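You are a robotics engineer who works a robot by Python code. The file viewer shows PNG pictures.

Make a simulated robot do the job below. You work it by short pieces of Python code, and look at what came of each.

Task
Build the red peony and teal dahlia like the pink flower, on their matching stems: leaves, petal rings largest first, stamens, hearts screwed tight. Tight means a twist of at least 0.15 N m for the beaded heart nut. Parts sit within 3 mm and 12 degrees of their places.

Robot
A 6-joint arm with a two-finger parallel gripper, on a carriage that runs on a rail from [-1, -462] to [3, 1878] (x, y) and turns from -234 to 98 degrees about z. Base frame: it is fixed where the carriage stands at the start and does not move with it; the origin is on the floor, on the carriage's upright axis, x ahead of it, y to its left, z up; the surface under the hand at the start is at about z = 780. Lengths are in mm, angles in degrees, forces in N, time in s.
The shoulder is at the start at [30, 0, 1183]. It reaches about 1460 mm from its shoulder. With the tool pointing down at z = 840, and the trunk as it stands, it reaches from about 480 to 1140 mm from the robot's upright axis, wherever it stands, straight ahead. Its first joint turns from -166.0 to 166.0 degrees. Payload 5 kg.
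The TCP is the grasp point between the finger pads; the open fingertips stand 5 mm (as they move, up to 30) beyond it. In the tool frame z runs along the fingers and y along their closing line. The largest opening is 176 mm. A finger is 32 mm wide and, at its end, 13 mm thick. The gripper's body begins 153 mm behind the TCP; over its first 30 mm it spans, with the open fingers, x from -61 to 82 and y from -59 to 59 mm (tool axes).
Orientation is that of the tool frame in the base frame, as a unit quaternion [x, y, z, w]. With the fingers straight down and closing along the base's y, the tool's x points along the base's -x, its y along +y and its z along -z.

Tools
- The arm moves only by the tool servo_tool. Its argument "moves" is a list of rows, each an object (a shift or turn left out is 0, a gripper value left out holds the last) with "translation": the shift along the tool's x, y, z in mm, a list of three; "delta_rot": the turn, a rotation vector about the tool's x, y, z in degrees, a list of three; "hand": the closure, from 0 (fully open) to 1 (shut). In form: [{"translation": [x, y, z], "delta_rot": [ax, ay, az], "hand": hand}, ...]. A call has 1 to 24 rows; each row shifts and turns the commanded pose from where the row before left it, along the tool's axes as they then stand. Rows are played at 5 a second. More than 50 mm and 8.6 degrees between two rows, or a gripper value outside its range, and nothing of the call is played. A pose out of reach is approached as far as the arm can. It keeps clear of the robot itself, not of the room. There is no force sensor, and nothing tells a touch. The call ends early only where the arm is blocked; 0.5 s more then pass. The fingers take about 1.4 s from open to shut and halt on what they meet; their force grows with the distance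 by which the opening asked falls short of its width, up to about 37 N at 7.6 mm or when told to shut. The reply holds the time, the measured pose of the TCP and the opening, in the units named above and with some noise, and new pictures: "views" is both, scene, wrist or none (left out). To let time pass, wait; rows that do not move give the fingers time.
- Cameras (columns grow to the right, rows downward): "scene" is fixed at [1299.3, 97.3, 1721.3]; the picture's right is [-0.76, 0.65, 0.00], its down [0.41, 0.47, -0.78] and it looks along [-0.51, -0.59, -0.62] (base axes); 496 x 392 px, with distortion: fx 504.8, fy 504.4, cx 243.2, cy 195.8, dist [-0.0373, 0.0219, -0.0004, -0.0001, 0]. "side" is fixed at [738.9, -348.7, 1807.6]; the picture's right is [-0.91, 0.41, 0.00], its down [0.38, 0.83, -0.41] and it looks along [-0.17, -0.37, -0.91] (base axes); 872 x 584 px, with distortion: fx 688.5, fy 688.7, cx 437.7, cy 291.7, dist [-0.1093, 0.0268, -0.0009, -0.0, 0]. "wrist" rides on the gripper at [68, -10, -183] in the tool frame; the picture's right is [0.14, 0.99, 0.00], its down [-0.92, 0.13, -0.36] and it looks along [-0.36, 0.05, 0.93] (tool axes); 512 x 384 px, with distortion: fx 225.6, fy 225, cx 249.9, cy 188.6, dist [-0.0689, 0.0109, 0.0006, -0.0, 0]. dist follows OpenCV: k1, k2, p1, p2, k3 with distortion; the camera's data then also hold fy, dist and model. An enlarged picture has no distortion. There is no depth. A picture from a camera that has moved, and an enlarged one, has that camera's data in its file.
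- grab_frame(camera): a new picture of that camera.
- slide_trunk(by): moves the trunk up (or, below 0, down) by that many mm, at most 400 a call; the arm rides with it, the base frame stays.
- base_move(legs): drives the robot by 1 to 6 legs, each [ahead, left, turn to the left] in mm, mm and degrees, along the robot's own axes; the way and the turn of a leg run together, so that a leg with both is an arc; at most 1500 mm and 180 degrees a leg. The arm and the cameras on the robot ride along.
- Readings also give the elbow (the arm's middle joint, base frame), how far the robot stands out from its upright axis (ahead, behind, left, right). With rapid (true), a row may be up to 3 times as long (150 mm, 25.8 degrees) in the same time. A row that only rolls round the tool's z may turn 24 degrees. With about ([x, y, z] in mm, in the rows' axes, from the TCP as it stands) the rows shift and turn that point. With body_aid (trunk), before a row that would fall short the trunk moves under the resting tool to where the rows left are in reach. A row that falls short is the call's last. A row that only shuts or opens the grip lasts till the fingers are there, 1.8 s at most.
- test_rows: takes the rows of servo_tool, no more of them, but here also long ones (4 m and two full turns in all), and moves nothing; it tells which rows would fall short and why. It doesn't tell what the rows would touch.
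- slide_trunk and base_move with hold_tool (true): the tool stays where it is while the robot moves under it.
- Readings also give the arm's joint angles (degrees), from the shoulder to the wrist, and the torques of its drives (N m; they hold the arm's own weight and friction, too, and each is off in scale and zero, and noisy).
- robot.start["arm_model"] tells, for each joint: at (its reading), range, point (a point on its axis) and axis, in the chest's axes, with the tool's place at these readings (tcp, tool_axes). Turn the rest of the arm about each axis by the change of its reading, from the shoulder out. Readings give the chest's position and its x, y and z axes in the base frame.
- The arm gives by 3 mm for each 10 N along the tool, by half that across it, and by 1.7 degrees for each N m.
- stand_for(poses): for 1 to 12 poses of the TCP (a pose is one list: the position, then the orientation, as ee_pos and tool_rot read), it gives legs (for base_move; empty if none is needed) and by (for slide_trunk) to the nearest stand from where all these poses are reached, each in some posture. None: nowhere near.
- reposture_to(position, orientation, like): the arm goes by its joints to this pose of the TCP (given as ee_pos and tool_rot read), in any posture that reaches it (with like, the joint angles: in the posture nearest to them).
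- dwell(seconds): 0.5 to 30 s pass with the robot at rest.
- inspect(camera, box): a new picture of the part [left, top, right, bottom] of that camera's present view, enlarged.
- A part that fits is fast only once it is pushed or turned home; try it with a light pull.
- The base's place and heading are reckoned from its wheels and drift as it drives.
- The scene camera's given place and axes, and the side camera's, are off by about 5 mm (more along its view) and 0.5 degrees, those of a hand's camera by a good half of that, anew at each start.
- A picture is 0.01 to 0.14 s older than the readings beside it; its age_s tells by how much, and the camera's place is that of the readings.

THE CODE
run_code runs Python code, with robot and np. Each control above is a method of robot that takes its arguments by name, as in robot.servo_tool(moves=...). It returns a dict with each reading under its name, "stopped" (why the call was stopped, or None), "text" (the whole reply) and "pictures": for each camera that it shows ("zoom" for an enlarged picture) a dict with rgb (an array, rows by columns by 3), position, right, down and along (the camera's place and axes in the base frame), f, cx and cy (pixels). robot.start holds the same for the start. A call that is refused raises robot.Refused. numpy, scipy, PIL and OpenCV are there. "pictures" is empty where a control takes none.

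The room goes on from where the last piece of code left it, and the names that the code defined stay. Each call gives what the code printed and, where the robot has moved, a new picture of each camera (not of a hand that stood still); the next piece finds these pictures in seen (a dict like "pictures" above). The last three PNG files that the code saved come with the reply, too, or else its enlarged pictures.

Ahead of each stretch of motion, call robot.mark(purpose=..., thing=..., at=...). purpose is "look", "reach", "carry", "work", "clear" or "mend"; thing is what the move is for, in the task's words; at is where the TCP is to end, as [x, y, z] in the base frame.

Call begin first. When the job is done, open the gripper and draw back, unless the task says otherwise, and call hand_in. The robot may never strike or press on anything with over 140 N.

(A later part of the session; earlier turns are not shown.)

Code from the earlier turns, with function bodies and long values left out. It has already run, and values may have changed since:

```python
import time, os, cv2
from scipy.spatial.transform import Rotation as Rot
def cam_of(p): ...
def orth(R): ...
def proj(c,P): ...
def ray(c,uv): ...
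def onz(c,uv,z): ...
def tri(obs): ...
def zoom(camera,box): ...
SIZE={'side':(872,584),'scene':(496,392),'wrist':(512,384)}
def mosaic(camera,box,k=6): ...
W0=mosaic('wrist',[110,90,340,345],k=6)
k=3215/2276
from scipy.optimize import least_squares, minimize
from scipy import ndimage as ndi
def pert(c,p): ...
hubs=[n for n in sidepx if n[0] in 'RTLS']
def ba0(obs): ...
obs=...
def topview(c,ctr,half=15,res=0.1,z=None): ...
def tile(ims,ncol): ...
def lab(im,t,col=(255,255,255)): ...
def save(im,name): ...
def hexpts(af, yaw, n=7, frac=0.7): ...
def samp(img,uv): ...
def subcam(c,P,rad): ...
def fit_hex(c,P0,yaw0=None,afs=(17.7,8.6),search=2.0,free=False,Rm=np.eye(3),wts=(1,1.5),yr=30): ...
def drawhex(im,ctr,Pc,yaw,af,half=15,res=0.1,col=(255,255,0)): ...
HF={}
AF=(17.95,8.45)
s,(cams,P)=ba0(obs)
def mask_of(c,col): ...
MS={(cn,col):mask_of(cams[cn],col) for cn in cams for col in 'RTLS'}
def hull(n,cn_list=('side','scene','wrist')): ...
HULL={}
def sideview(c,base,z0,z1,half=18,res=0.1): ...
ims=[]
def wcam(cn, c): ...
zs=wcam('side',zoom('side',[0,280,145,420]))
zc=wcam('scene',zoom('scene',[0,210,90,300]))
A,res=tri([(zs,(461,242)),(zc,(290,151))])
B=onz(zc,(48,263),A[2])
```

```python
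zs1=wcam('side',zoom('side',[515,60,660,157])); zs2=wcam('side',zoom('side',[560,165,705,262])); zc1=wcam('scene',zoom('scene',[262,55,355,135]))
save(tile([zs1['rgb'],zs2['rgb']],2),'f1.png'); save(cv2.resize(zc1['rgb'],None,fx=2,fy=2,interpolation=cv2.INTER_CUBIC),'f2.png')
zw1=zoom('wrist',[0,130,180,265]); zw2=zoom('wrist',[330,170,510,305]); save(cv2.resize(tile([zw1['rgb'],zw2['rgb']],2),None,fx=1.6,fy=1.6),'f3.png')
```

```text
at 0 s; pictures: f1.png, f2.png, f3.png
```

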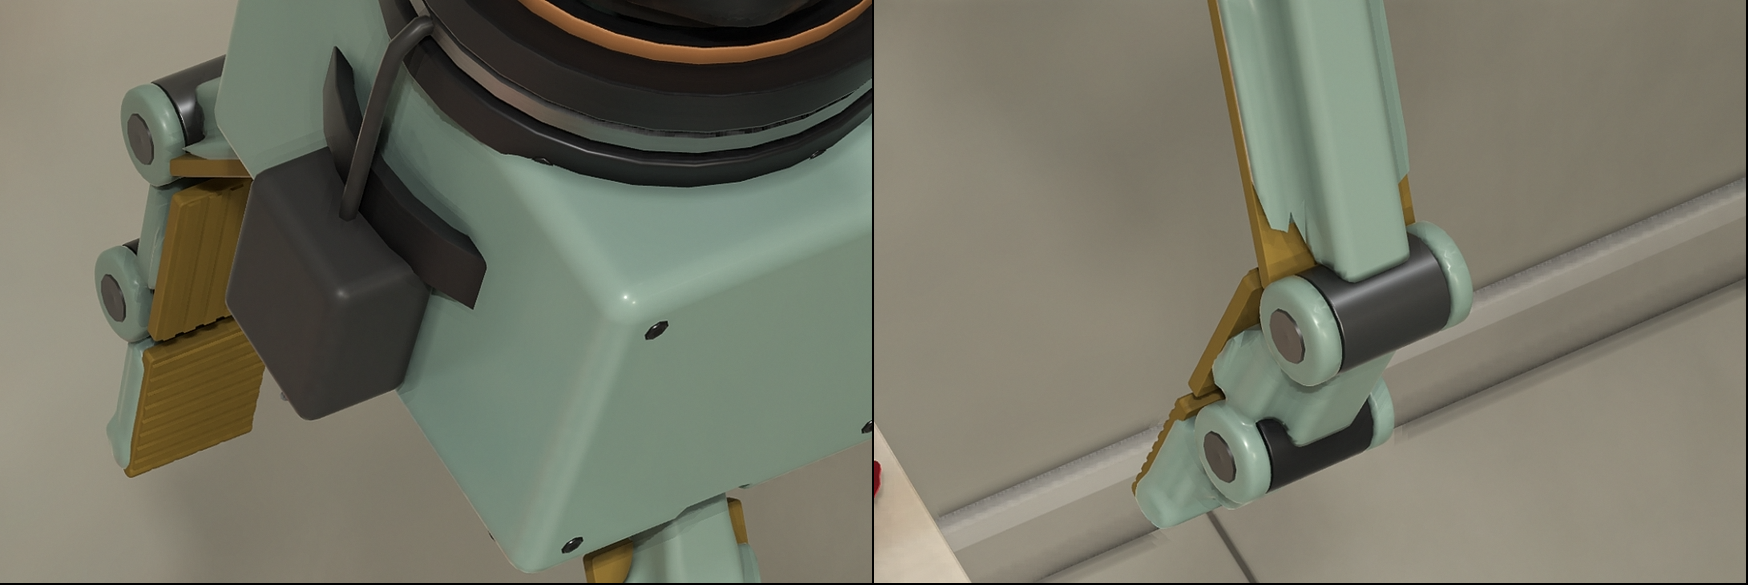

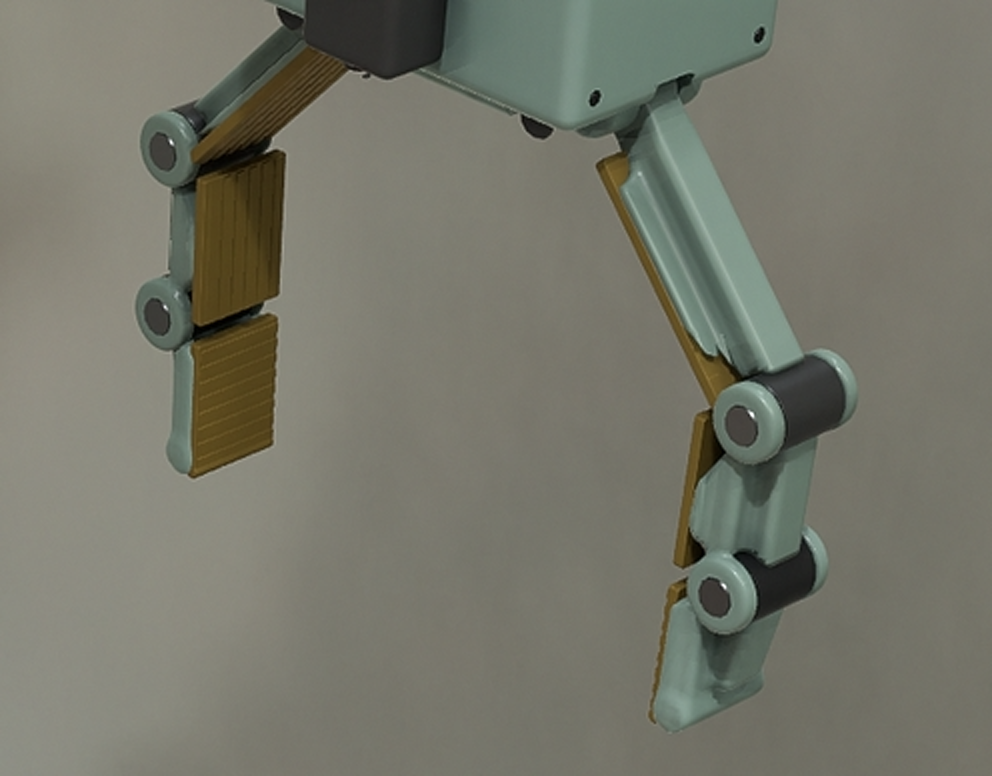

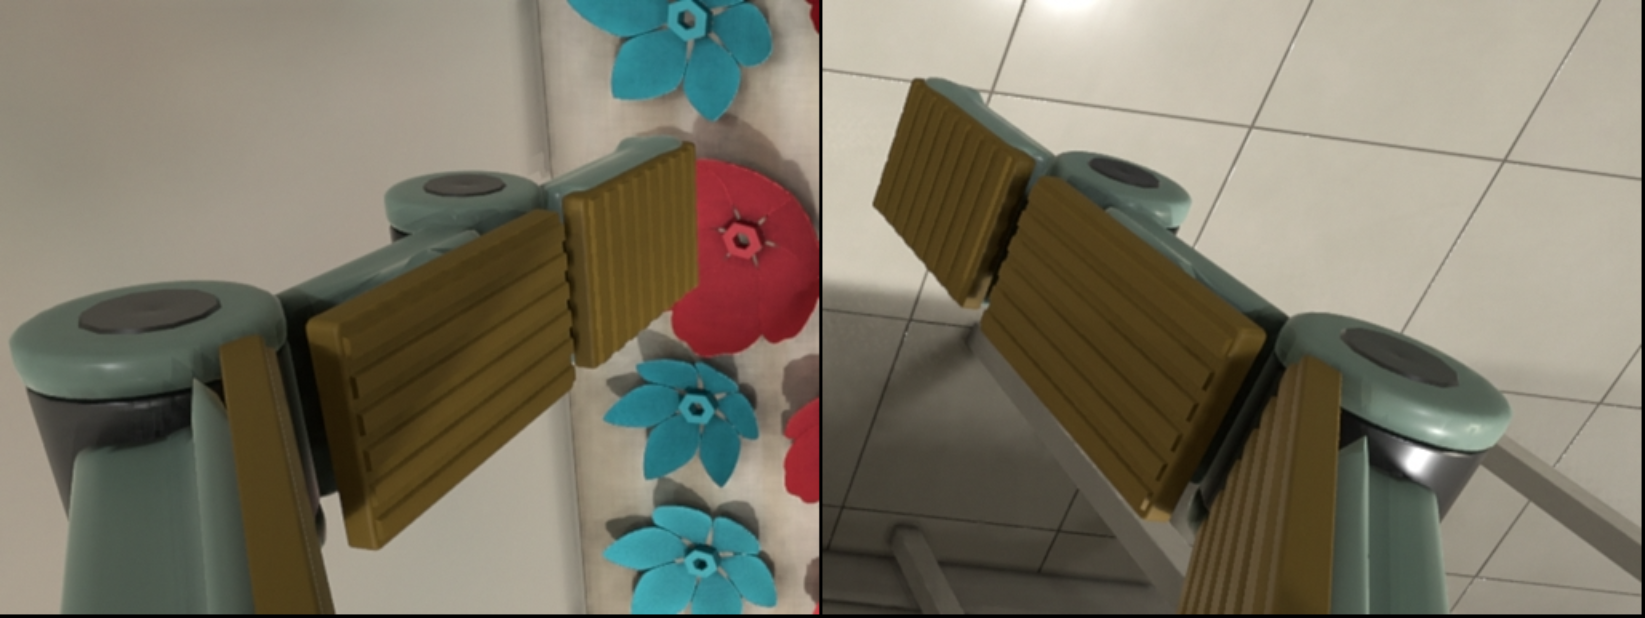

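```python
def wc(c):
    e=dict(c); e['pos']=cams['wrist']['pos']; e['R']=cams['wrist']['R']; return e
def up(uv,s): return (np.array(uv,float)+.5)/s-.5
tcp=np.array([374.5,-708.6,1058.0])
for nm,a,b,c in [('tip +x',(133,477),(194,478),(698,288)),('tip -x',(252,431),(273,444),(695,143)),('top +x',(148,352),(198,346),(597,364)),('mid bot +x',(158,341),(200,325),(574,384)),('mid top +x',(177,195),(203,177),(379,544))]:
    Q,res=tri([(zs1,a),(zc1,up(b,2))]); print(nm,(Q-tcp).round(1),np.round(res,2),end=' | ')
    Q,res=tri([(zs1,a),(zc1,up(b,2)),(wc(zw1),up(c,1.6))]); print((Q-tcp).round(1),np.round(res,2))
for nm,a,b in [('knuckle low',(1218-874,456),(714,597)),('knuckle up',(1287-874,335),(741,426))]:
    Q,res=tri([(zs2,a),(zc1,up(b,2))]); print(nm,(Q-tcp).round(1),np.round(res,2))
for nm,a,b in [('knuckle low',(114,297),(157,316)),('knuckle up',(141,139),(162,152))]:
    Q,res=tri([(zs1,a),(zc1,up(b,2))]); print(nm,(Q-tcp).round(1),np.round(res,2))
def quat(psi): return (Rot.from_euler('z',psi,degrees=True)*Rot.from_quat([0,1,0,0])).as_quat()
poses=[list(P[n][:2])+[z]+list(quat(ps)) for n,z,ps in [('Sb',815,-90),('Lb',815,0),('T7',815,0),('T1',815,0),('R6',815,0),('T6',815,0),('Sb',1000,-90),('Lb',1000,0),('stT',1040,0),('T1',1040,0)]]
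print(robot.stand_for(poses=[[float(v) for v in p] for p in poses]))
```

```text
tip +x [ 18.1 -89.3  -3.1] [0.39 0.39] | [ 19.8 -87.6  -1.1] [0.89 0.68 0.38]
tip -x [-12.4 -88.2  -1.7] [0.12 0.12] | [-12.1 -87.9  -1.4] [0.17 0.19 0.17]
top +x [ 17.9 -92.3  37.9] [0.53 0.53] | [ 19.  -90.4  38.8] [1.48 0.06 1.51]
mid bot +x [ 18.7 -90.   45.2] [0.35 0.35] | [ 19.  -89.5  45.5] [0.33 0.49 0.38]
mid top +x [ 18.9 -92.8  89.4] [0.25 0.25] | [ 19.1 -91.9  89.1] [1.13 0.66 1.75]
knuckle low [ 20.3 105.2  42.5] [0.06 0.06]
knuckle up [ 19.8 106.3  92.1] [0.05 0.05]
knuckle low [  20.3 -106.2   42.5] [0.09 0.09]
knuckle up [  20.4 -107.5   92.1] [0.15 0.15]
{'stopped': None, 'text': 'legs: [[-0.5, -376.3, 0.0]]\nby: 0.0', 'legs': [[-0.5, -376.3, 0.0]], 'by': 0.0, 'pictures': {}}
at 0 s; pictures: scene, wrist, side
```

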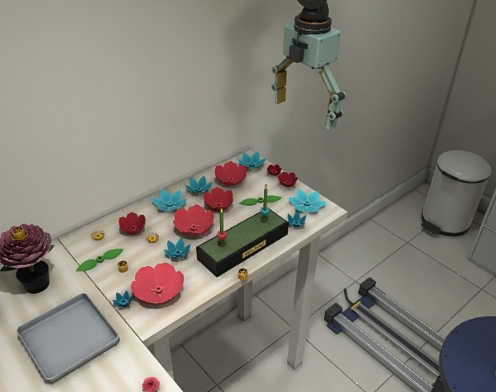

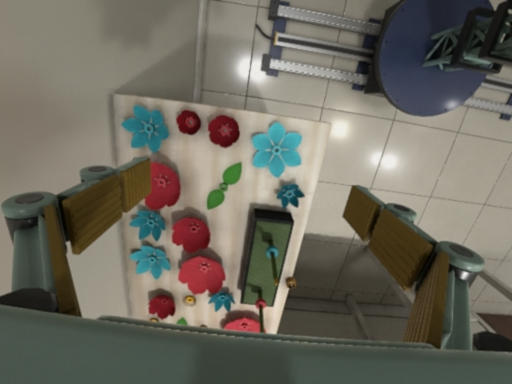

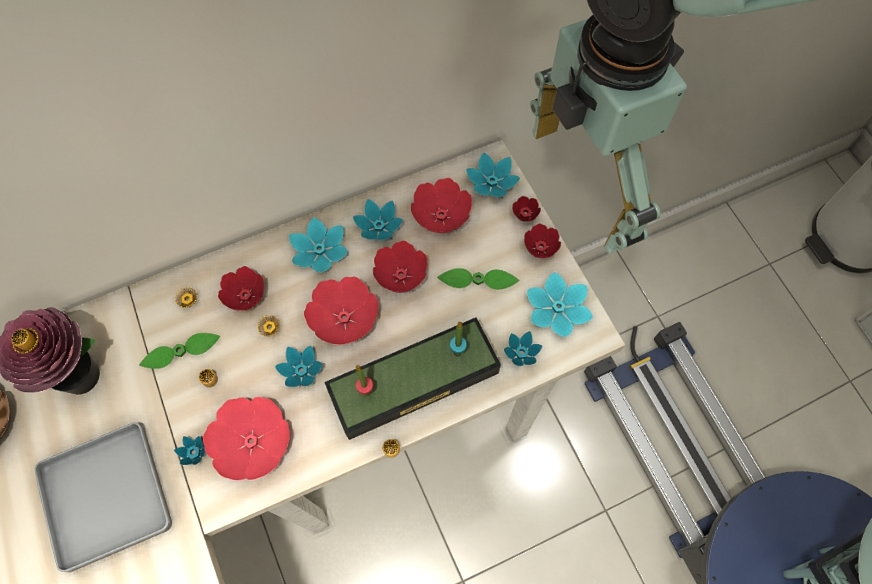

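```python
za=wcam('side',zoom('side',[450,110,740,305])); zb=wc(zoom('wrist',[90,0,290,150])); zd=wcam('scene',zoom('scene',[255,0,370,90]))
ze=wcam('side',zoom('side',[515,0,760,165]))
save(tile([za['rgb'],ze['rgb']],2),'f1.png'); save(cv2.resize(zb['rgb'],None,fx=2,fy=2),'f2.png'); save(cv2.resize(zd['rgb'],None,fx=2,fy=2),'f3.png')
```

```text
at 0 s; pictures: f1.png, f2.png, f3.png
```

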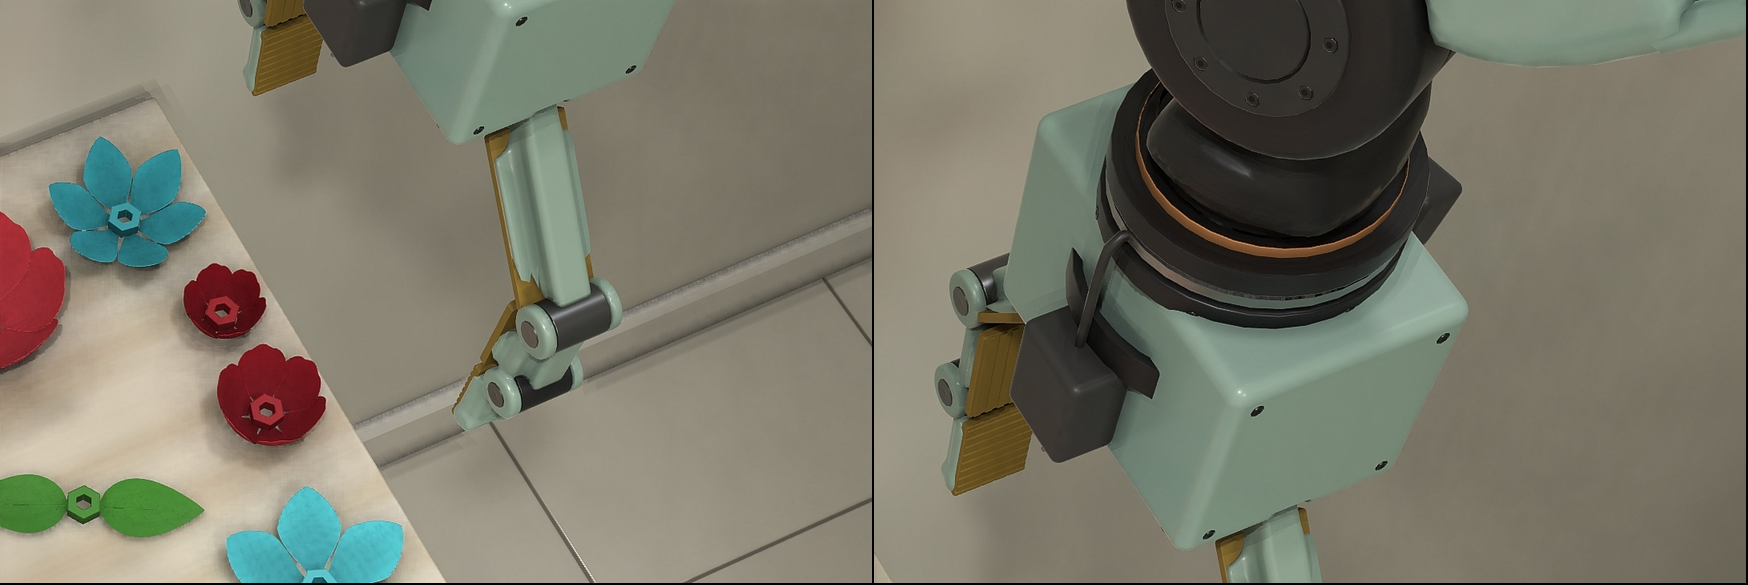

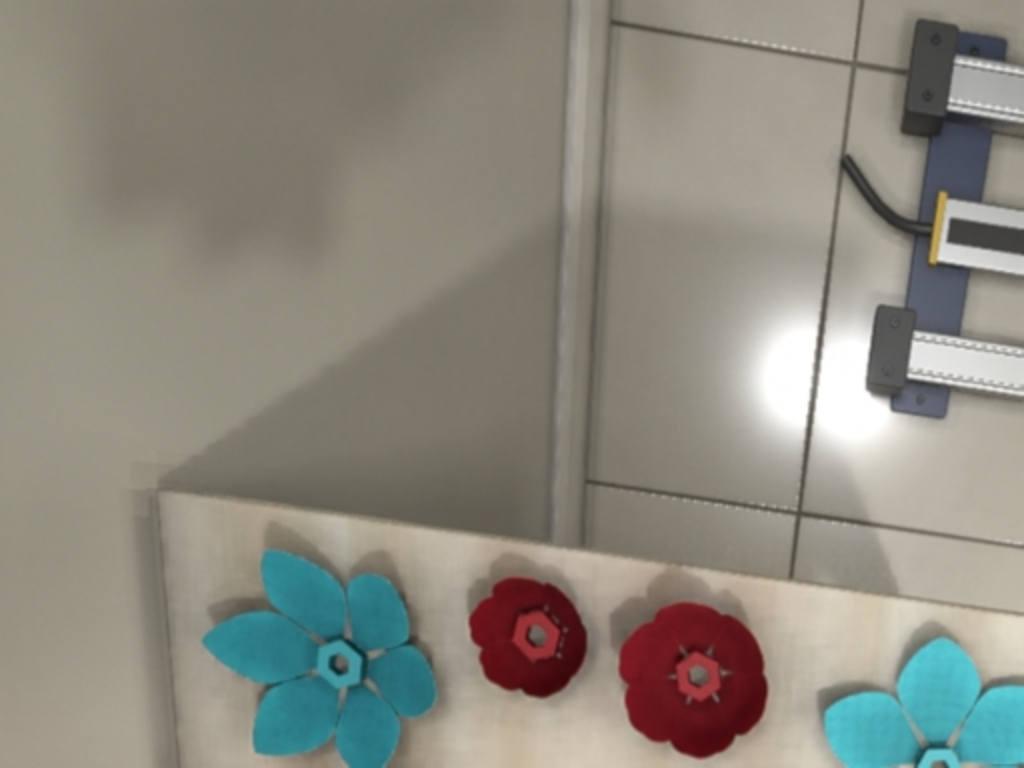

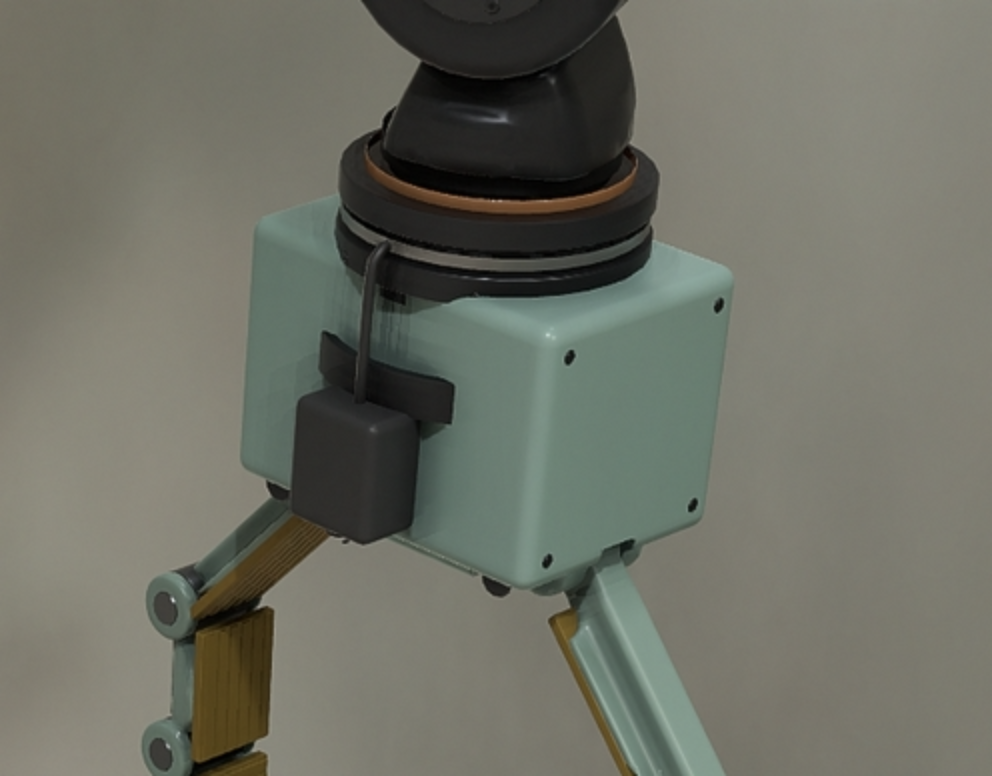

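```python
print('floor line', onz(za,(500,418),2).round(0), onz(za,(820,278),2).round(0), onz(zb,up((587,483),2),2).round(0), onz(zb,up((612,22),2),2).round(0))
# skirting top / wall line: parallel to x; intersect in y-z
def yz(c1,u1,c2,u2):
    d1=ray(c1,u1)[1:];d2=ray(c2,u2)[1:]; t=np.linalg.solve(np.stack([d1,-d2],1),c2['pos'][1:]-c1['pos'][1:]); return c1['pos'][1:]+d1*t[0]
print('skirt top at wall',yz(za,(700,281),zb,up((556,300),2)),'front',yz(za,(700,296),zb,up((577,300),2)))
for nm,a,b in [('body top corner',(1238-874,394),(549,335)),('screw',(1257-874,411),(570,357)),('screw2',(1443-874,338),(718,304)),('screw3',(1209-874,534),(547,561)),('screw4',(1381-874,465),(693,505)),('box',(1090-874,378),(374,430))]:
    Q,res=tri([(ze,a),(zd,up(b,2))]); print(nm,(Q-tcp-[3,-.5,2.5]).round(1),np.round(res,2))
# leaf blade heights by photo-consistency of masks
for n,ax in (('La',-26.7),):
    u=np.array([np.cos(np.radians(ax)),np.sin(np.radians(ax)),0]);v=np.array([-u[1],u[0],0])
    for s_ in (-50,-35,-25,-18,-14,14,18,25,35,50):
        out=[]
        t=np.arange(-25,25,0.1)
        for z in np.arange(-10,2,0.25):
            ms=[]
            for cn in ('side','scene','wrist'):
                uv=proj(cams[cn],P[n]+u*s_+t[:,None]*v+[0,0,z]); ms.append(ndi.map_coordinates(MS[cn,'L'].astype(float),[uv[:,1],uv[:,0]],order=1))
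            ms=np.array(ms); out.append((np.abs(ms[0]-ms[2]).sum()+np.abs(ms[0]-ms[1]).sum()*(s_>25 or s_<-30),z,ms[0].sum()*.1))
        print(s_,np.round(min(out),2))
zz1=zoom('scene',[70,240,130,280]); save(cv2.resize(zz1['rgb'],None,fx=2,fy=2,interpolation=cv2.INTER_CUBIC),'f1.png')
zz2=zoom('scene',[228,258,258,290]); zz3=zoom('side',[365,425,420,470]); save(tile([zz2['rgb'],zz3['rgb']],2),'f2.png')
```

```text
floor line [-135. -975.    2.] [-523. -978.    2.] [ 279. -977.    2.] [-125. -977.    2.]
skirt top at wall [-1003.28721406    66.24977898] front [-974.28170533  104.89649242]
body top corner [ 36.8  55.5 230.9] [0.11 0.11]
screw [ 30.9  58.9 224.3] [0.01 0.01]
screw2 [-30.6  58.8 224.6] [0.19 0.19]
screw3 [ 30.7  58.5 165.1] [0.12 0.12]
screw4 [-31.   58.7 165.3] [0.01 0.01]
box [ 50.6   8.  192.5] [0.94 0.94]
-50 [16.99 -5.5  25.85]
-35 [18.15 -5.5  35.99]
-25 [ 6.06 -4.25 35.05]
-18 [ 2.36 -4.5  29.07]
-14 [ 2.97 -4.5  22.57]
14 [ 1.65 -4.75 22.74]
18 [ 1.43 -4.75 29.42]
25 [ 2.44 -5.   35.25]
35 [24.68 -5.25 35.76]
50 [11.08 -5.5  25.75]
at 0 s; pictures: f1.png, f2.png
```

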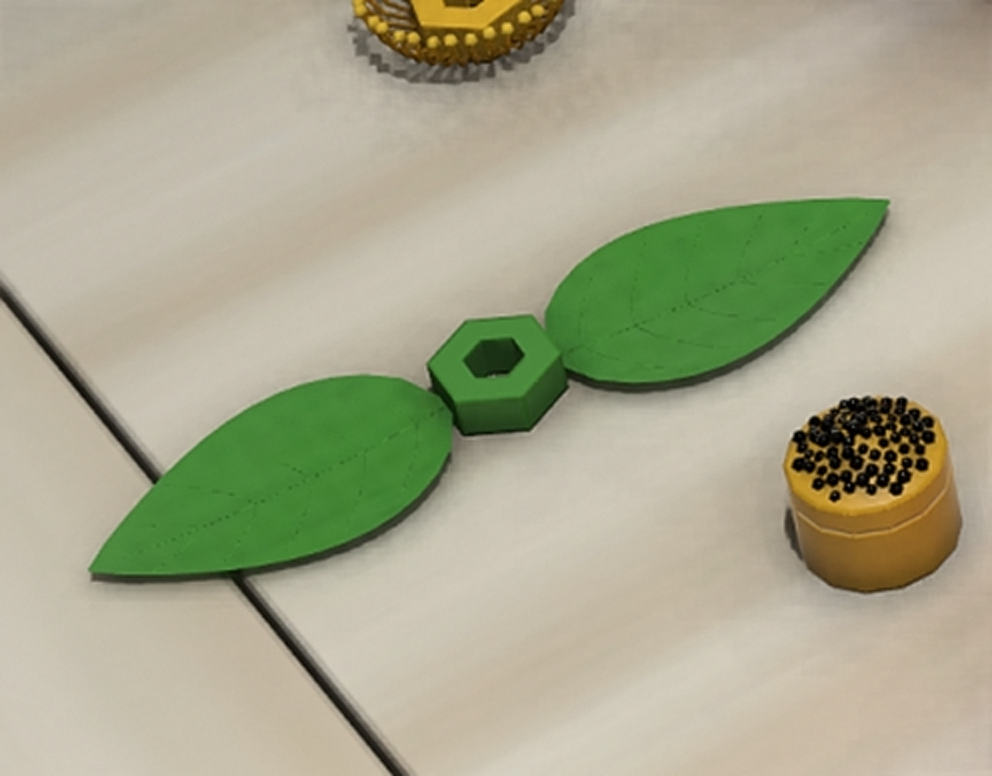

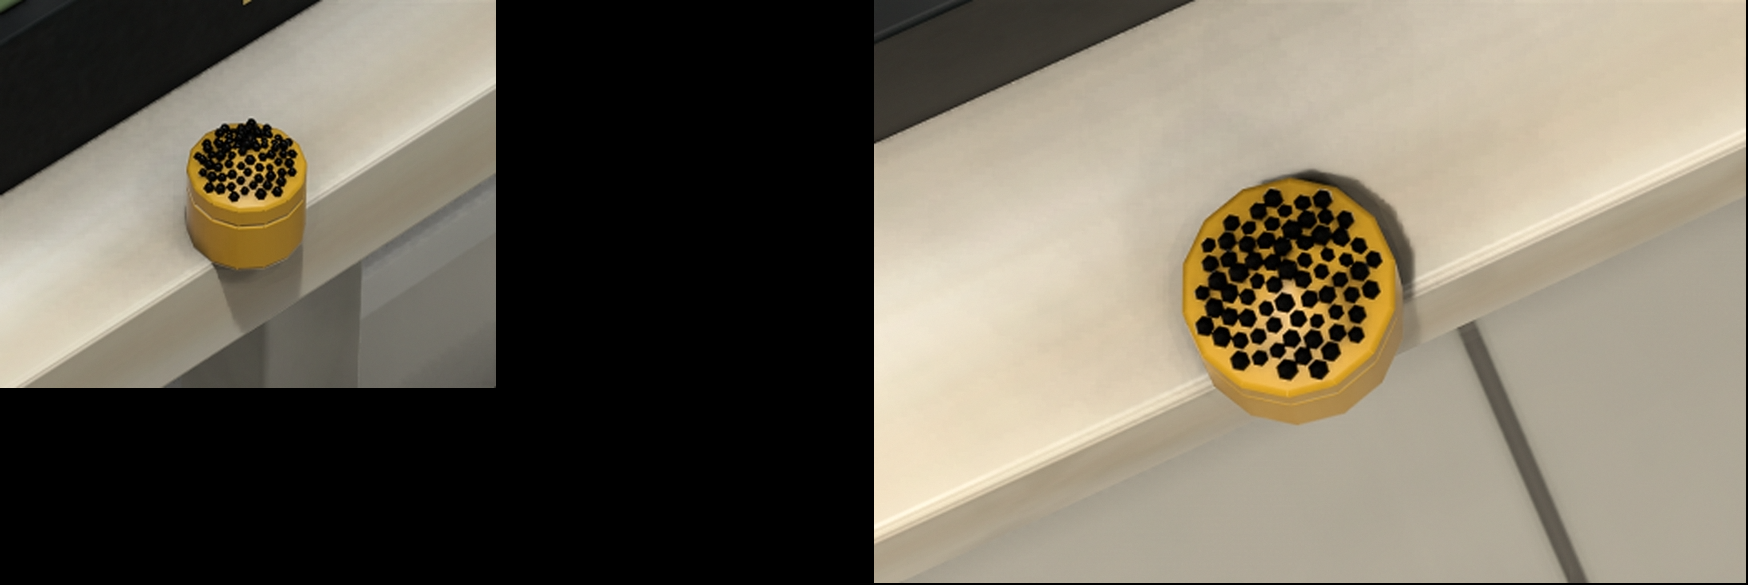

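```python
LOG=[]
def upd(r):
    global ST
    ST=r; LOG.append({k:v for k,v in r.items() if k not in('pictures','text')})
    if r.get('stopped'): print('STOPPED:',r['stopped'])
    return r
upd(robot.start)
robot.mark(purpose='reach',thing='leaves',at=[374.5,-708.6,1058.0])
r=upd(robot.base_move(legs=[[0,-360,0]],hold_tool=True)); print(r['text'])
```

```text
t: 7.8
ee_pos: [375.4, -708.3, 1057.3]
tool_rot: [-0.001, 1.0, 0.0, 0.0]
finger_gap: 175.9
joint angles: [45.3, 17.4, 0.0, 135.5, -0.1, 27.1, -45.2]
joint torques: [-3.18, -41.66, -3.89, -11.1, 0.0, -0.49, 0.49]
elbow: [195.7, -527.7, 1791.5]
trunk travel left (down, up): [-150.0, 200.0]
robot x, y, heading: [-1.9, -362.8, 0.3]
stands out: [447.0, 247.0, 2469.0, 469.0]
chest position: [-0.1, -361.3, 1183.5]
chest axes: [[1.0, 0.0022, 0.0], [-0.0022, 1.0, -0.0002], [0.0, 0.0002, 1.0]]
at 8 s; pictures: scene, wrist, side
```

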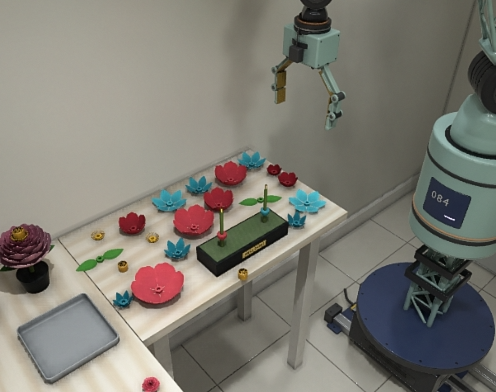

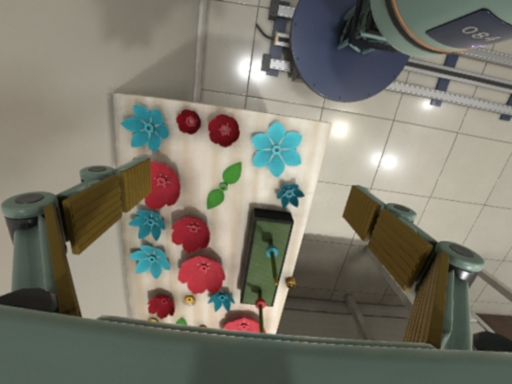

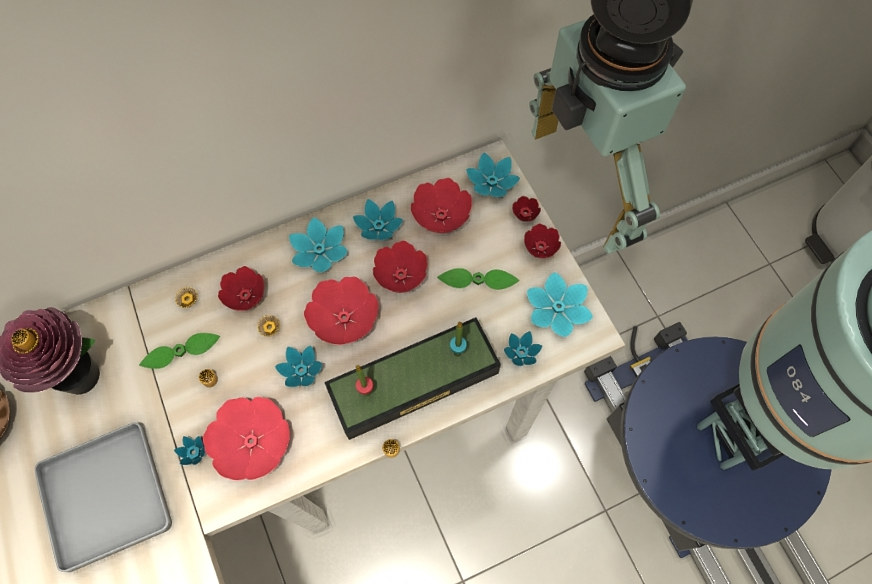

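```python
R0=Rot.from_quat([0,1,0,0]).as_matrix()
def Rz(a): return Rot.from_euler('z',a,degrees=True).as_matrix()
def Rpsi(psi): return Rz(psi)@R0
def psi_of(R): return np.degrees(np.arctan2(-R[0,1],R[1,1]))
def meas(r=None):
    r=r or ST; return np.array(r['ee_pos'],float),Rot.from_quat(r['tool_rot']).as_matrix()
CMD=dict(p=meas()[0],R=R0.copy(),psi=0.0,hand=0.0)
def smooth_path(W,rad):
    W=[np.array(w,float) for w in W]; pts=[W[0]]
    def L(a,b): return max(np.linalg.norm((a-b)[:3]),abs(a[3]-b[3])*5.5,1e-6)
    for i in range(1,len(W)-1):
        a,b,c=W[i-1],W[i],W[i+1]; r_=rad[i-1] if hasattr(rad,'__len__') else rad
        f1=min(r_/L(a,b),0.5 if i>1 else 0.9);f2=min(r_/L(b,c),0.5 if i<len(W)-2 else 0.9)
        A=b+(a-b)*f1;C=b+(c-b)*f2
        for t in np.linspace(0,1,21): pts.append((1-t)**2*A+2*t*(1-t)*b+t*t*C)
    pts.append(W[-1]); return np.array(pts)
def timed(pts,v=44.,w=8.2,acc=0.4,dec=0.28):
    d=np.diff(pts,axis=0); ds=np.maximum(np.linalg.norm(d[:,:3],axis=1)/v,np.abs(d[:,3])/w)+1e-9
    s=np.r_[0,np.cumsum(ds)]; S=s[-1]
    for n in range(1,200):
        i=np.arange(n); st=np.minimum(1,np.minimum(acc*(i+1),dec*(n-i)-dec*0.4))
        if st.sum()>=S: break
    u=np.cumsum(st)/st.sum()*S
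    return np.stack([np.interp(u,s,pts[:,j]) for j in range(pts.shape[1])],1)
def plan(W,rad=50,start=None,**kw):
    st=np.r_[CMD['p'],CMD['psi']] if start is None else start
    return timed(smooth_path([st]+[np.array(w,float) for w in W],rad),**kw)
def mkrows(poses,hands,tilts=None):
    p,R=CMD['p'].copy(),CMD['R'].copy(); rows=[];states=[]
    for i,(q,h) in enumerate(zip(poses,hands)):
        Rn=Rpsi(q[3]) if tilts is None else Rot.from_rotvec(np.radians(tilts[i])).as_matrix()@Rpsi(q[3])
        row=dict(translation=[float(x) for x in R.T@(q[:3]-p)],delta_rot=[float(x) for x in np.degrees(Rot.from_matrix(R.T@Rn).as_rotvec())])
        if h is not None: row['hand']=float(np.clip(h,0,1))
        rows.append(row); p,R=q[:3].copy(),Rn; states.append((p,R,q[3],h))
    return rows,states
def play(poses,hands=None,tilts=None,test=True,quiet=False):
    if hands is None: hands=[None]*len(poses)
    rows,states=mkrows(poses,hands,tilts)
    for a in range(0,len(rows),24):
        if test and len(rows[a:a+24])>3:
            t=robot.test_rows(moves=rows[a:a+24])['text']
            if not quiet and 'all' not in t.lower()[:30]: print('TEST:',t)
        r=upd(robot.servo_tool(moves=rows[a:a+24]))
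        for p,R,ps,h in states[a:a+24]:
            CMD.update(p=p,R=R,psi=ps)
            if h is not None: CMD['hand']=h
        LOG[-1]['cmd']=dict(CMD)
        if r['stopped']: print(r['text']); raise RuntimeError('stopped')
    pm,Rm=meas()
    print(f"t={r['t']} rows={len(rows)} cmd={CMD['p'].round(1)} psi={CMD['psi']:.1f} err={(pm-CMD['p']).round(1)} rot={np.degrees(Rot.from_matrix(Rm@CMD['R'].T).as_rotvec()).round(2)} gap={r['finger_gap']} q={r['joint angles']} tq={r['joint torques']} chestz={r['chest position'][2]}")
    return r
def ramp(n,h0,h1,a=0.,b=0.7):
    t=np.clip(((np.arange(n)+1)/n-a)/(b-a),0,1); return list(h0+(h1-h0)*t)
OFF=np.array([3,-0.5,2.5])
tgt=P['La']-OFF+[0,0,30+30]
ps=plan([[tgt[0],tgt[1],tgt[2]+60,3.3],[*tgt,3.3]],rad=80)
print(ps.round(0))
print(robot.test_rows(moves=mkrows(ps,[None]*len(ps))[0])['text'])
robot.mark(purpose='reach',thing='leaves for the teal dahlia',at=[float(x) for x in tgt-[0,0,33]])
r=play(ps,ramp(len(ps),0,0.82,0,0.8),test=False)
```

```text
[[ 384. -712. 1045.    0.]
 [ 401. -719. 1022.    1.]
 [ 422. -727.  992.    1.]
 [ 443. -736.  963.    2.]
 [ 462. -744.  931.    3.]
 [ 476. -749.  897.    3.]
 [ 482. -752.  871.    3.]
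 [ 483. -752.  854.    3.]
 [ 483. -752.  848.    3.]]
every row is in reach
t=10.0 rows=9 cmd=[ 482.8 -752.1  847.8] psi=3.3 err=[1.  0.7 0.1] rot=[-0.01  0.34  0.02] gap=31.9 q=[40.8, 42.1, 0.0, 127.2, -1.2, 10.9, -42.7] tq=[-3.87, -64.3, -4.04, -3.76, 0.2, -0.47, 0.44] chestz=1183.5
at 10 s; pictures: scene, wrist, side
```

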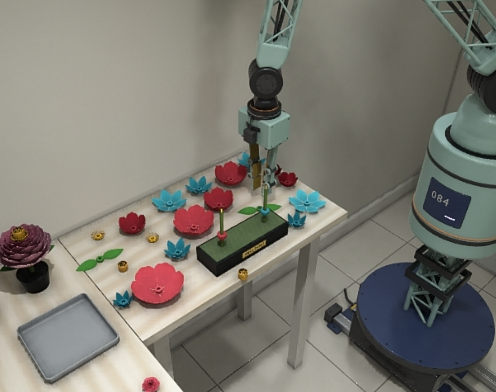

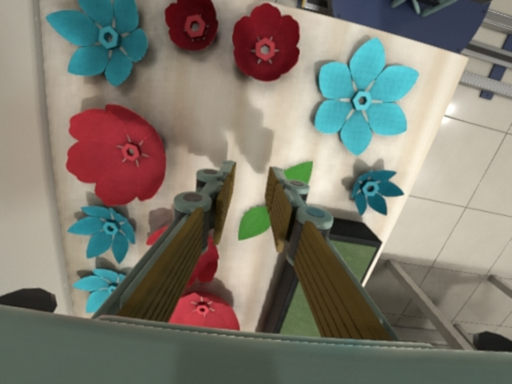

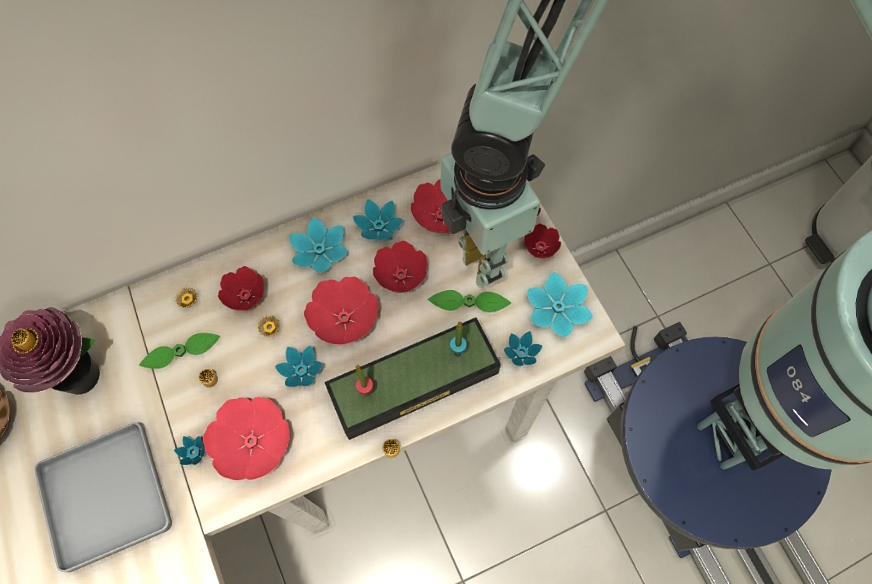

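```python
DIST={k:robot.start['pictures'][k] for k in SIZE}
def raw_uv(name,c,Q):
    d=DIST[name]; q=(np.asarray(Q,float)-c['pos'])@c['R'].T; x,y=q[...,0]/q[...,2],q[...,1]/q[...,2]; r2=x*x+y*y
    k1,k2=d['dist'][:2]; s=1+k1*r2+k2*r2*r2
    return np.stack([d['cx']+d['f']*x*s,d['cy']+d['fy']*y*s],-1)
def zoom_at(name,c,Q,k=6):
    W,H=SIZE[name]; u,v=raw_uv(name,c,Q); w,h=W/k,H/k
    x=np.clip(u-w/2,0,W-w);y=np.clip(v-h/2,0,H-h)
    z=zoom(name,[x,y,x+w,y+h]); z['raw']=(z['pos'],z['R']); z['pos']=c['pos'];z['R']=c['R']; return z
def zf(name,Q,k=6): return zoom_at(name,cams[name],Q,k)
guess=onz(cams['side'],proj(cams['side'],P['La'])+np.array([-9,23])*6,790.3)
z1=zf('side',guess); z2=zf('scene',guess)
Pc,yaw,_,sc=fit_hex(z1,guess,afs=AF,search=4); print(Pc,yaw,sc, Pc-P['La'])
P['La']=Pc; YAW={n:HF['side',n][1] for n in hubs}; YAW['La']=yaw
save(tile([z1['rgb'],z2['rgb']],2),'f1.png')
# wrist camera
def wrist_raw():
    p=robot.grab_frame(camera='wrist')['pictures']['wrist']; c=cam_of(p); c['R']=orth(c['R']); c['rgb']=p['rgb']; return c
c=wrist_raw(); pm,Rm=meas(); print(Rm.T@(c['pos']-pm), c['R']@Rm)
MNT_p=R0.T@(W0['pos']-np.array([374.5,-708.6,1058.0])); MNT_R=W0['R']@R0; print(MNT_p,MNT_R)
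```

```text
[ 516.0474891  -723.07172579  790.3       ] -26.292894437821637 1.831438660621643 [30.25176624 29.52130875  0.01369991]
[  68.78318429   -9.76228766 -183.59265045] [[ 0.13782053  0.99045502  0.0020852 ]
 [-0.92285427  0.12917786 -0.36284029]
 [-0.35964635  0.0480825   0.93184901]]
[  67.    -9.3 -183. ] [[ 0.13900795  0.99029027  0.00140449]
 [-0.92310645  0.13009053 -0.36187145]
 [-0.35854048  0.04900651  0.93222695]]
at 10 s; pictures: f1.png
```

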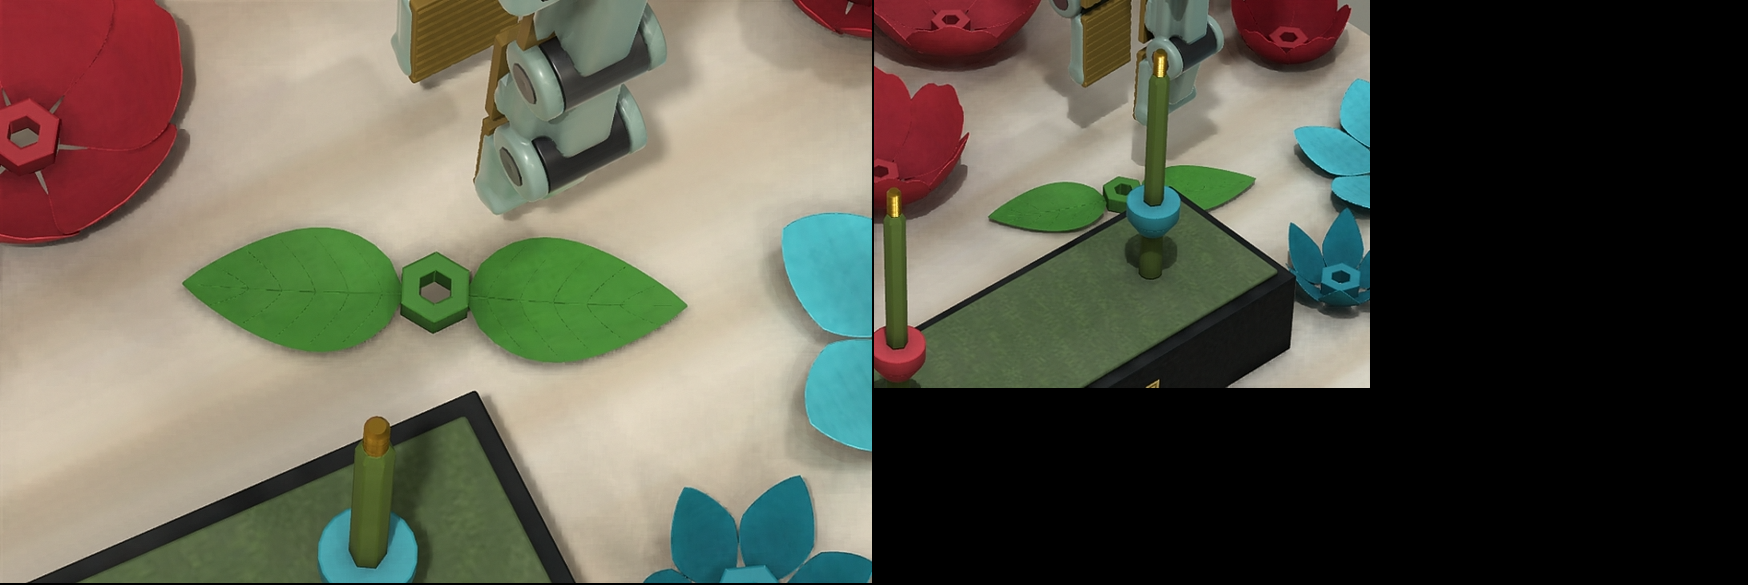

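```python
ONTABLE=set(hubs)
CAL=dict(off=OFF.copy(),Rwb=np.eye(3),mp=MNT_p.copy(),mR=MNT_R.copy())
def tool_w(p=None,R=None):
    if p is None: p,R=meas()
    c0=np.array([650,-700,900.]); return CAL['Rwb']@(p-c0)+c0+CAL['off'],CAL['Rwb']@R
def wrist_guess():
    p,R=tool_w(); return dict(pos=p+R@CAL['mp'],R=CAL['mR']@R.T)
def pnp(c0,obs_,prior=(5,1.)):
    def f(x):
        c=pert(c0,x); r=[]
        for Q,d in obs_:
            q=c['R']@(Q-c['pos']); r+=list((q[:2]/q[2]-d)*np.linalg.norm(q)/0.1*q[2]/np.linalg.norm(q))
        return np.r_[r,x[:3]/prior[0],x[3:]/prior[1]]
    s=least_squares(f,np.zeros(6),loss='soft_l1',f_scale=2.); J=s.jac
    return pert(c0,s.x),s.x,s.fun[:-6].reshape(-1,2)*0.1,np.linalg.inv(J.T@J)
VIEWS=[]
def locate(names=None,search=2.5,show='loc.png',skip=(),maxn=8):
    c0=wrist_guess(); ob=[];nm=[];ims=[]
    cand=[]
    for n in (names or sorted(ONTABLE)):
        if n in skip: continue
        q=c0['R']@(P[n]-c0['pos'])
        if q[2]<50 or np.hypot(*q[:2])/q[2]>1.45: continue
        u,v=raw_uv('wrist',c0,P[n])
        if 12<u<500 and 12<v<300+(u/512)*42: cand.append(n)
    for n in cand:
        z=zoom_at('wrist',c0,P[n]); 
        Pc,yaw,_,sc=fit_hex(z,P[n],yaw0=YAW[n],afs=AF,search=search,yr=0)
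        im=topview(z,P[n],res=0.2); im=drawhex(im,P[n],Pc,yaw,AF[0],res=.2); im=drawhex(im,P[n],Pc,yaw,AF[1],res=.2)
        ok=sc>1.6 and abs(yaw-YAW[n])<4
        ims.append(lab(im,f'{n} {sc:.2f}',(255,255,255) if ok else (255,0,0)))
        if ok:
            q=c0['R']@(Pc-c0['pos']); ob.append((P[n].copy(),q[:2]/q[2])); nm.append(n)
    if show and ims: save(tile(ims,8),show)
    c,x,res,cov=pnp(c0,ob)
    bad=np.linalg.norm(res,axis=1)>0.6 if len(ob) else []
    if np.any(bad) and len(ob)-np.sum(bad)>=3:
        print('dropped',[n for n,b in zip(nm,bad) if b]); ob=[o for o,b in zip(ob,bad) if not b]; nm=[n for n,b in zip(nm,bad) if not b]; c,x,res,cov=pnp(c0,ob)
    print('PnP',x.round(2),'sd',np.sqrt(np.diag(cov)).round(2),{n:round(float(np.linalg.norm(r_)),2) for n,r_ in zip(nm,res)})
    VIEWS.append(dict(meas=meas(),cmd=dict(CMD),obs=ob,names=nm,cam=c,q=ST['joint angles']))
    return c
cw=locate(search=5,skip=('La',))
pm,Rm=meas(); print('cam in W',cw['pos'].round(2))
zs=zf('side',pm+OFF+[0,0,-20]); zc=zf('scene',pm+OFF+[0,0,-20]); zw=zoom_at('wrist',cw,pm+OFF+[0,0,-25],k=4)
def big(z,s): 
    e=dict(z); e['rgb']=cv2.resize(z['rgb'],None,fx=s,fy=s,interpolation=cv2.INTER_CUBIC); e['f']=z['f']*s;e['cx']=(z['cx']+.5)*s-.5;e['cy']=(z['cy']+.5)*s-.5; return e
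def crop(z,Q,half,px=500):
    d=np.linalg.norm(Q-z['pos']); s=px/(2*half*z['f']/d); u,v=proj(z,Q)
    M=np.array([[s,0,px/2-s*u],[0,s,px/2-s*v]]); e=dict(z); e['rgb']=cv2.warpAffine(z['rgb'],M,(px,px),flags=cv2.INTER_CUBIC)
    e['f']=z['f']*s;e['cx']=s*z['cx']+M[0,2];e['cy']=s*z['cy']+M[1,2]; return e
def dots(z,Qs,col=(255,0,255),r=2,line=False):
    im=np.ascontiguousarray(z['rgb']); uv=proj(z,np.array(Qs))
    if line: cv2.polylines(im,[np.round(uv*16).astype(np.int32)],True,col,1,cv2.LINE_AA,4)
    else:
        for u in uv: cv2.circle(im,tuple(np.round(u*16).astype(int)),r*16,col,-1,cv2.LINE_AA,4)
    z['rgb']=im; return z
def padlines(z,p,R,gap,tip,h=42):
    for sg in(-1,1):
        dots(z,[p+R@np.array([x,sg*gap/2,zz]) for x,zz in((16,tip),(-16,tip),(-16,tip-h),(16,tip-h))],line=True)
    return z
pw,Rw=tool_w()
cr=[crop(z,pw+[0,0,-25],35,600) for z in(zs,zc,zw)]
save(tile([padlines(dict(z,rgb=z['rgb'].copy()),pw,Rw,31.9,30)['rgb'] for z in cr],3),'f1.png')
```

```text
PnP [-4.33  0.01 -1.88 -0.19  0.04 -0.1 ] sd [0.24 0.24 0.09 0.05 0.05 0.02] {'R3': 0.06, 'R6': 0.03, 'R7': 0.05, 'T1': 0.05, 'T3': 0.05, 'T4': 0.05, 'T6': 0.05}
cam in W [ 417.22 -765.03 1031.92]
at 10 s; pictures: loc.png, f1.png
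```

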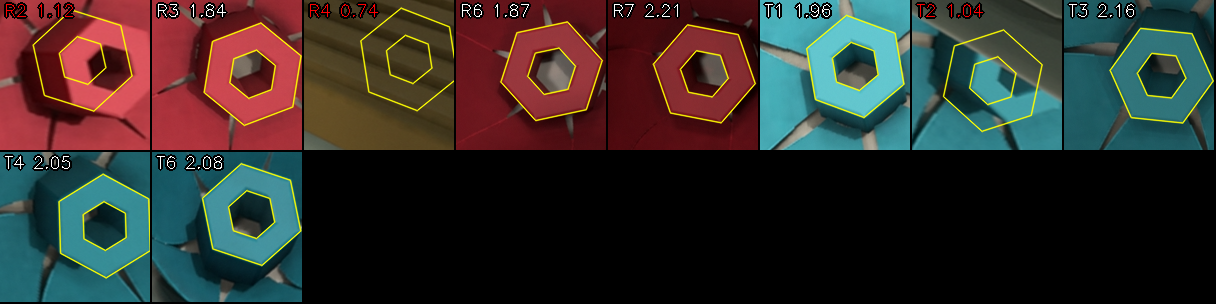

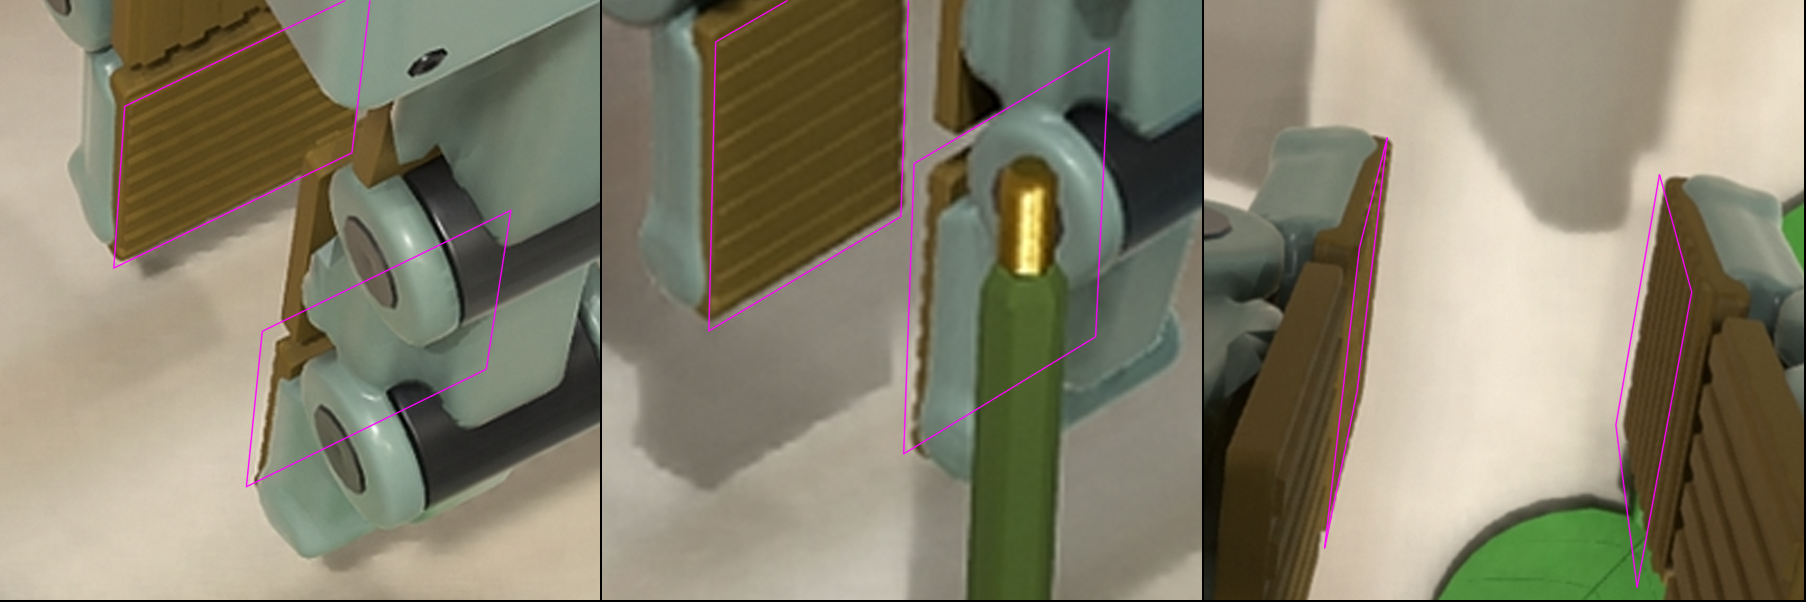

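```python
for i in range(4):
    c=wrist_raw(); print(c['pos'],c['R'][2].round(4))
for nm,a,b,c_ in [('-y tip +x',(119,261),(709-602,321),None),('+y tip +x',(255,484),(912-602,445),None),('-y top +x',(124,91),(714-602,33),None)]:
    Q,res=tri([(cr[0],a),(cr[1],b)]); print(nm,(Rw.T@(Q-pw)).round(2),np.round(res,2))
Q,res=tri([(cr[1],(903-602,212)),(cr[2],(1390-1204,143))]); print('-y tip -x',(Rw.T@(Q-pw)).round(2),np.round(res,2))
print(Rw.T@(cw['pos']-pw), cw['R']@Rw)
save(tile([crop(zs,pw+Rw@[-16,0,20],22,800)['rgb'],crop(zc,pw+Rw@[-16,0,20],22,800)['rgb']],2),'f1.png')
```

```text
[ 416.8 -765.1 1031.9] [ 0.3507  0.0687 -0.934 ]
[ 416.8 -765.1 1031.9] [ 0.3507  0.0687 -0.934 ]
[ 416.8 -765.1 1031.9] [ 0.3507  0.0687 -0.934 ]
[ 416.8 -765.1 1031.9] [ 0.3507  0.0687 -0.934 ]
-y tip +x [-15.33 -16.25  29.21] [0.22 0.22]
+y tip +x [-15.26  16.64  28.78] [0.02 0.02]
-y top +x [-14.99 -17.44 -11.95] [0.21 0.21]
-y tip -x [ 15.7  -15.38  28.88] [0.1 0.1]
[  71.30637886   -9.0437706  -181.09898905] [[ 0.13730853  0.99051844  0.00442526]
 [-0.92368048  0.1296541  -0.36056092]
 [-0.35771599  0.04542057  0.93272517]]
at 10 s; pictures: f1.png
```

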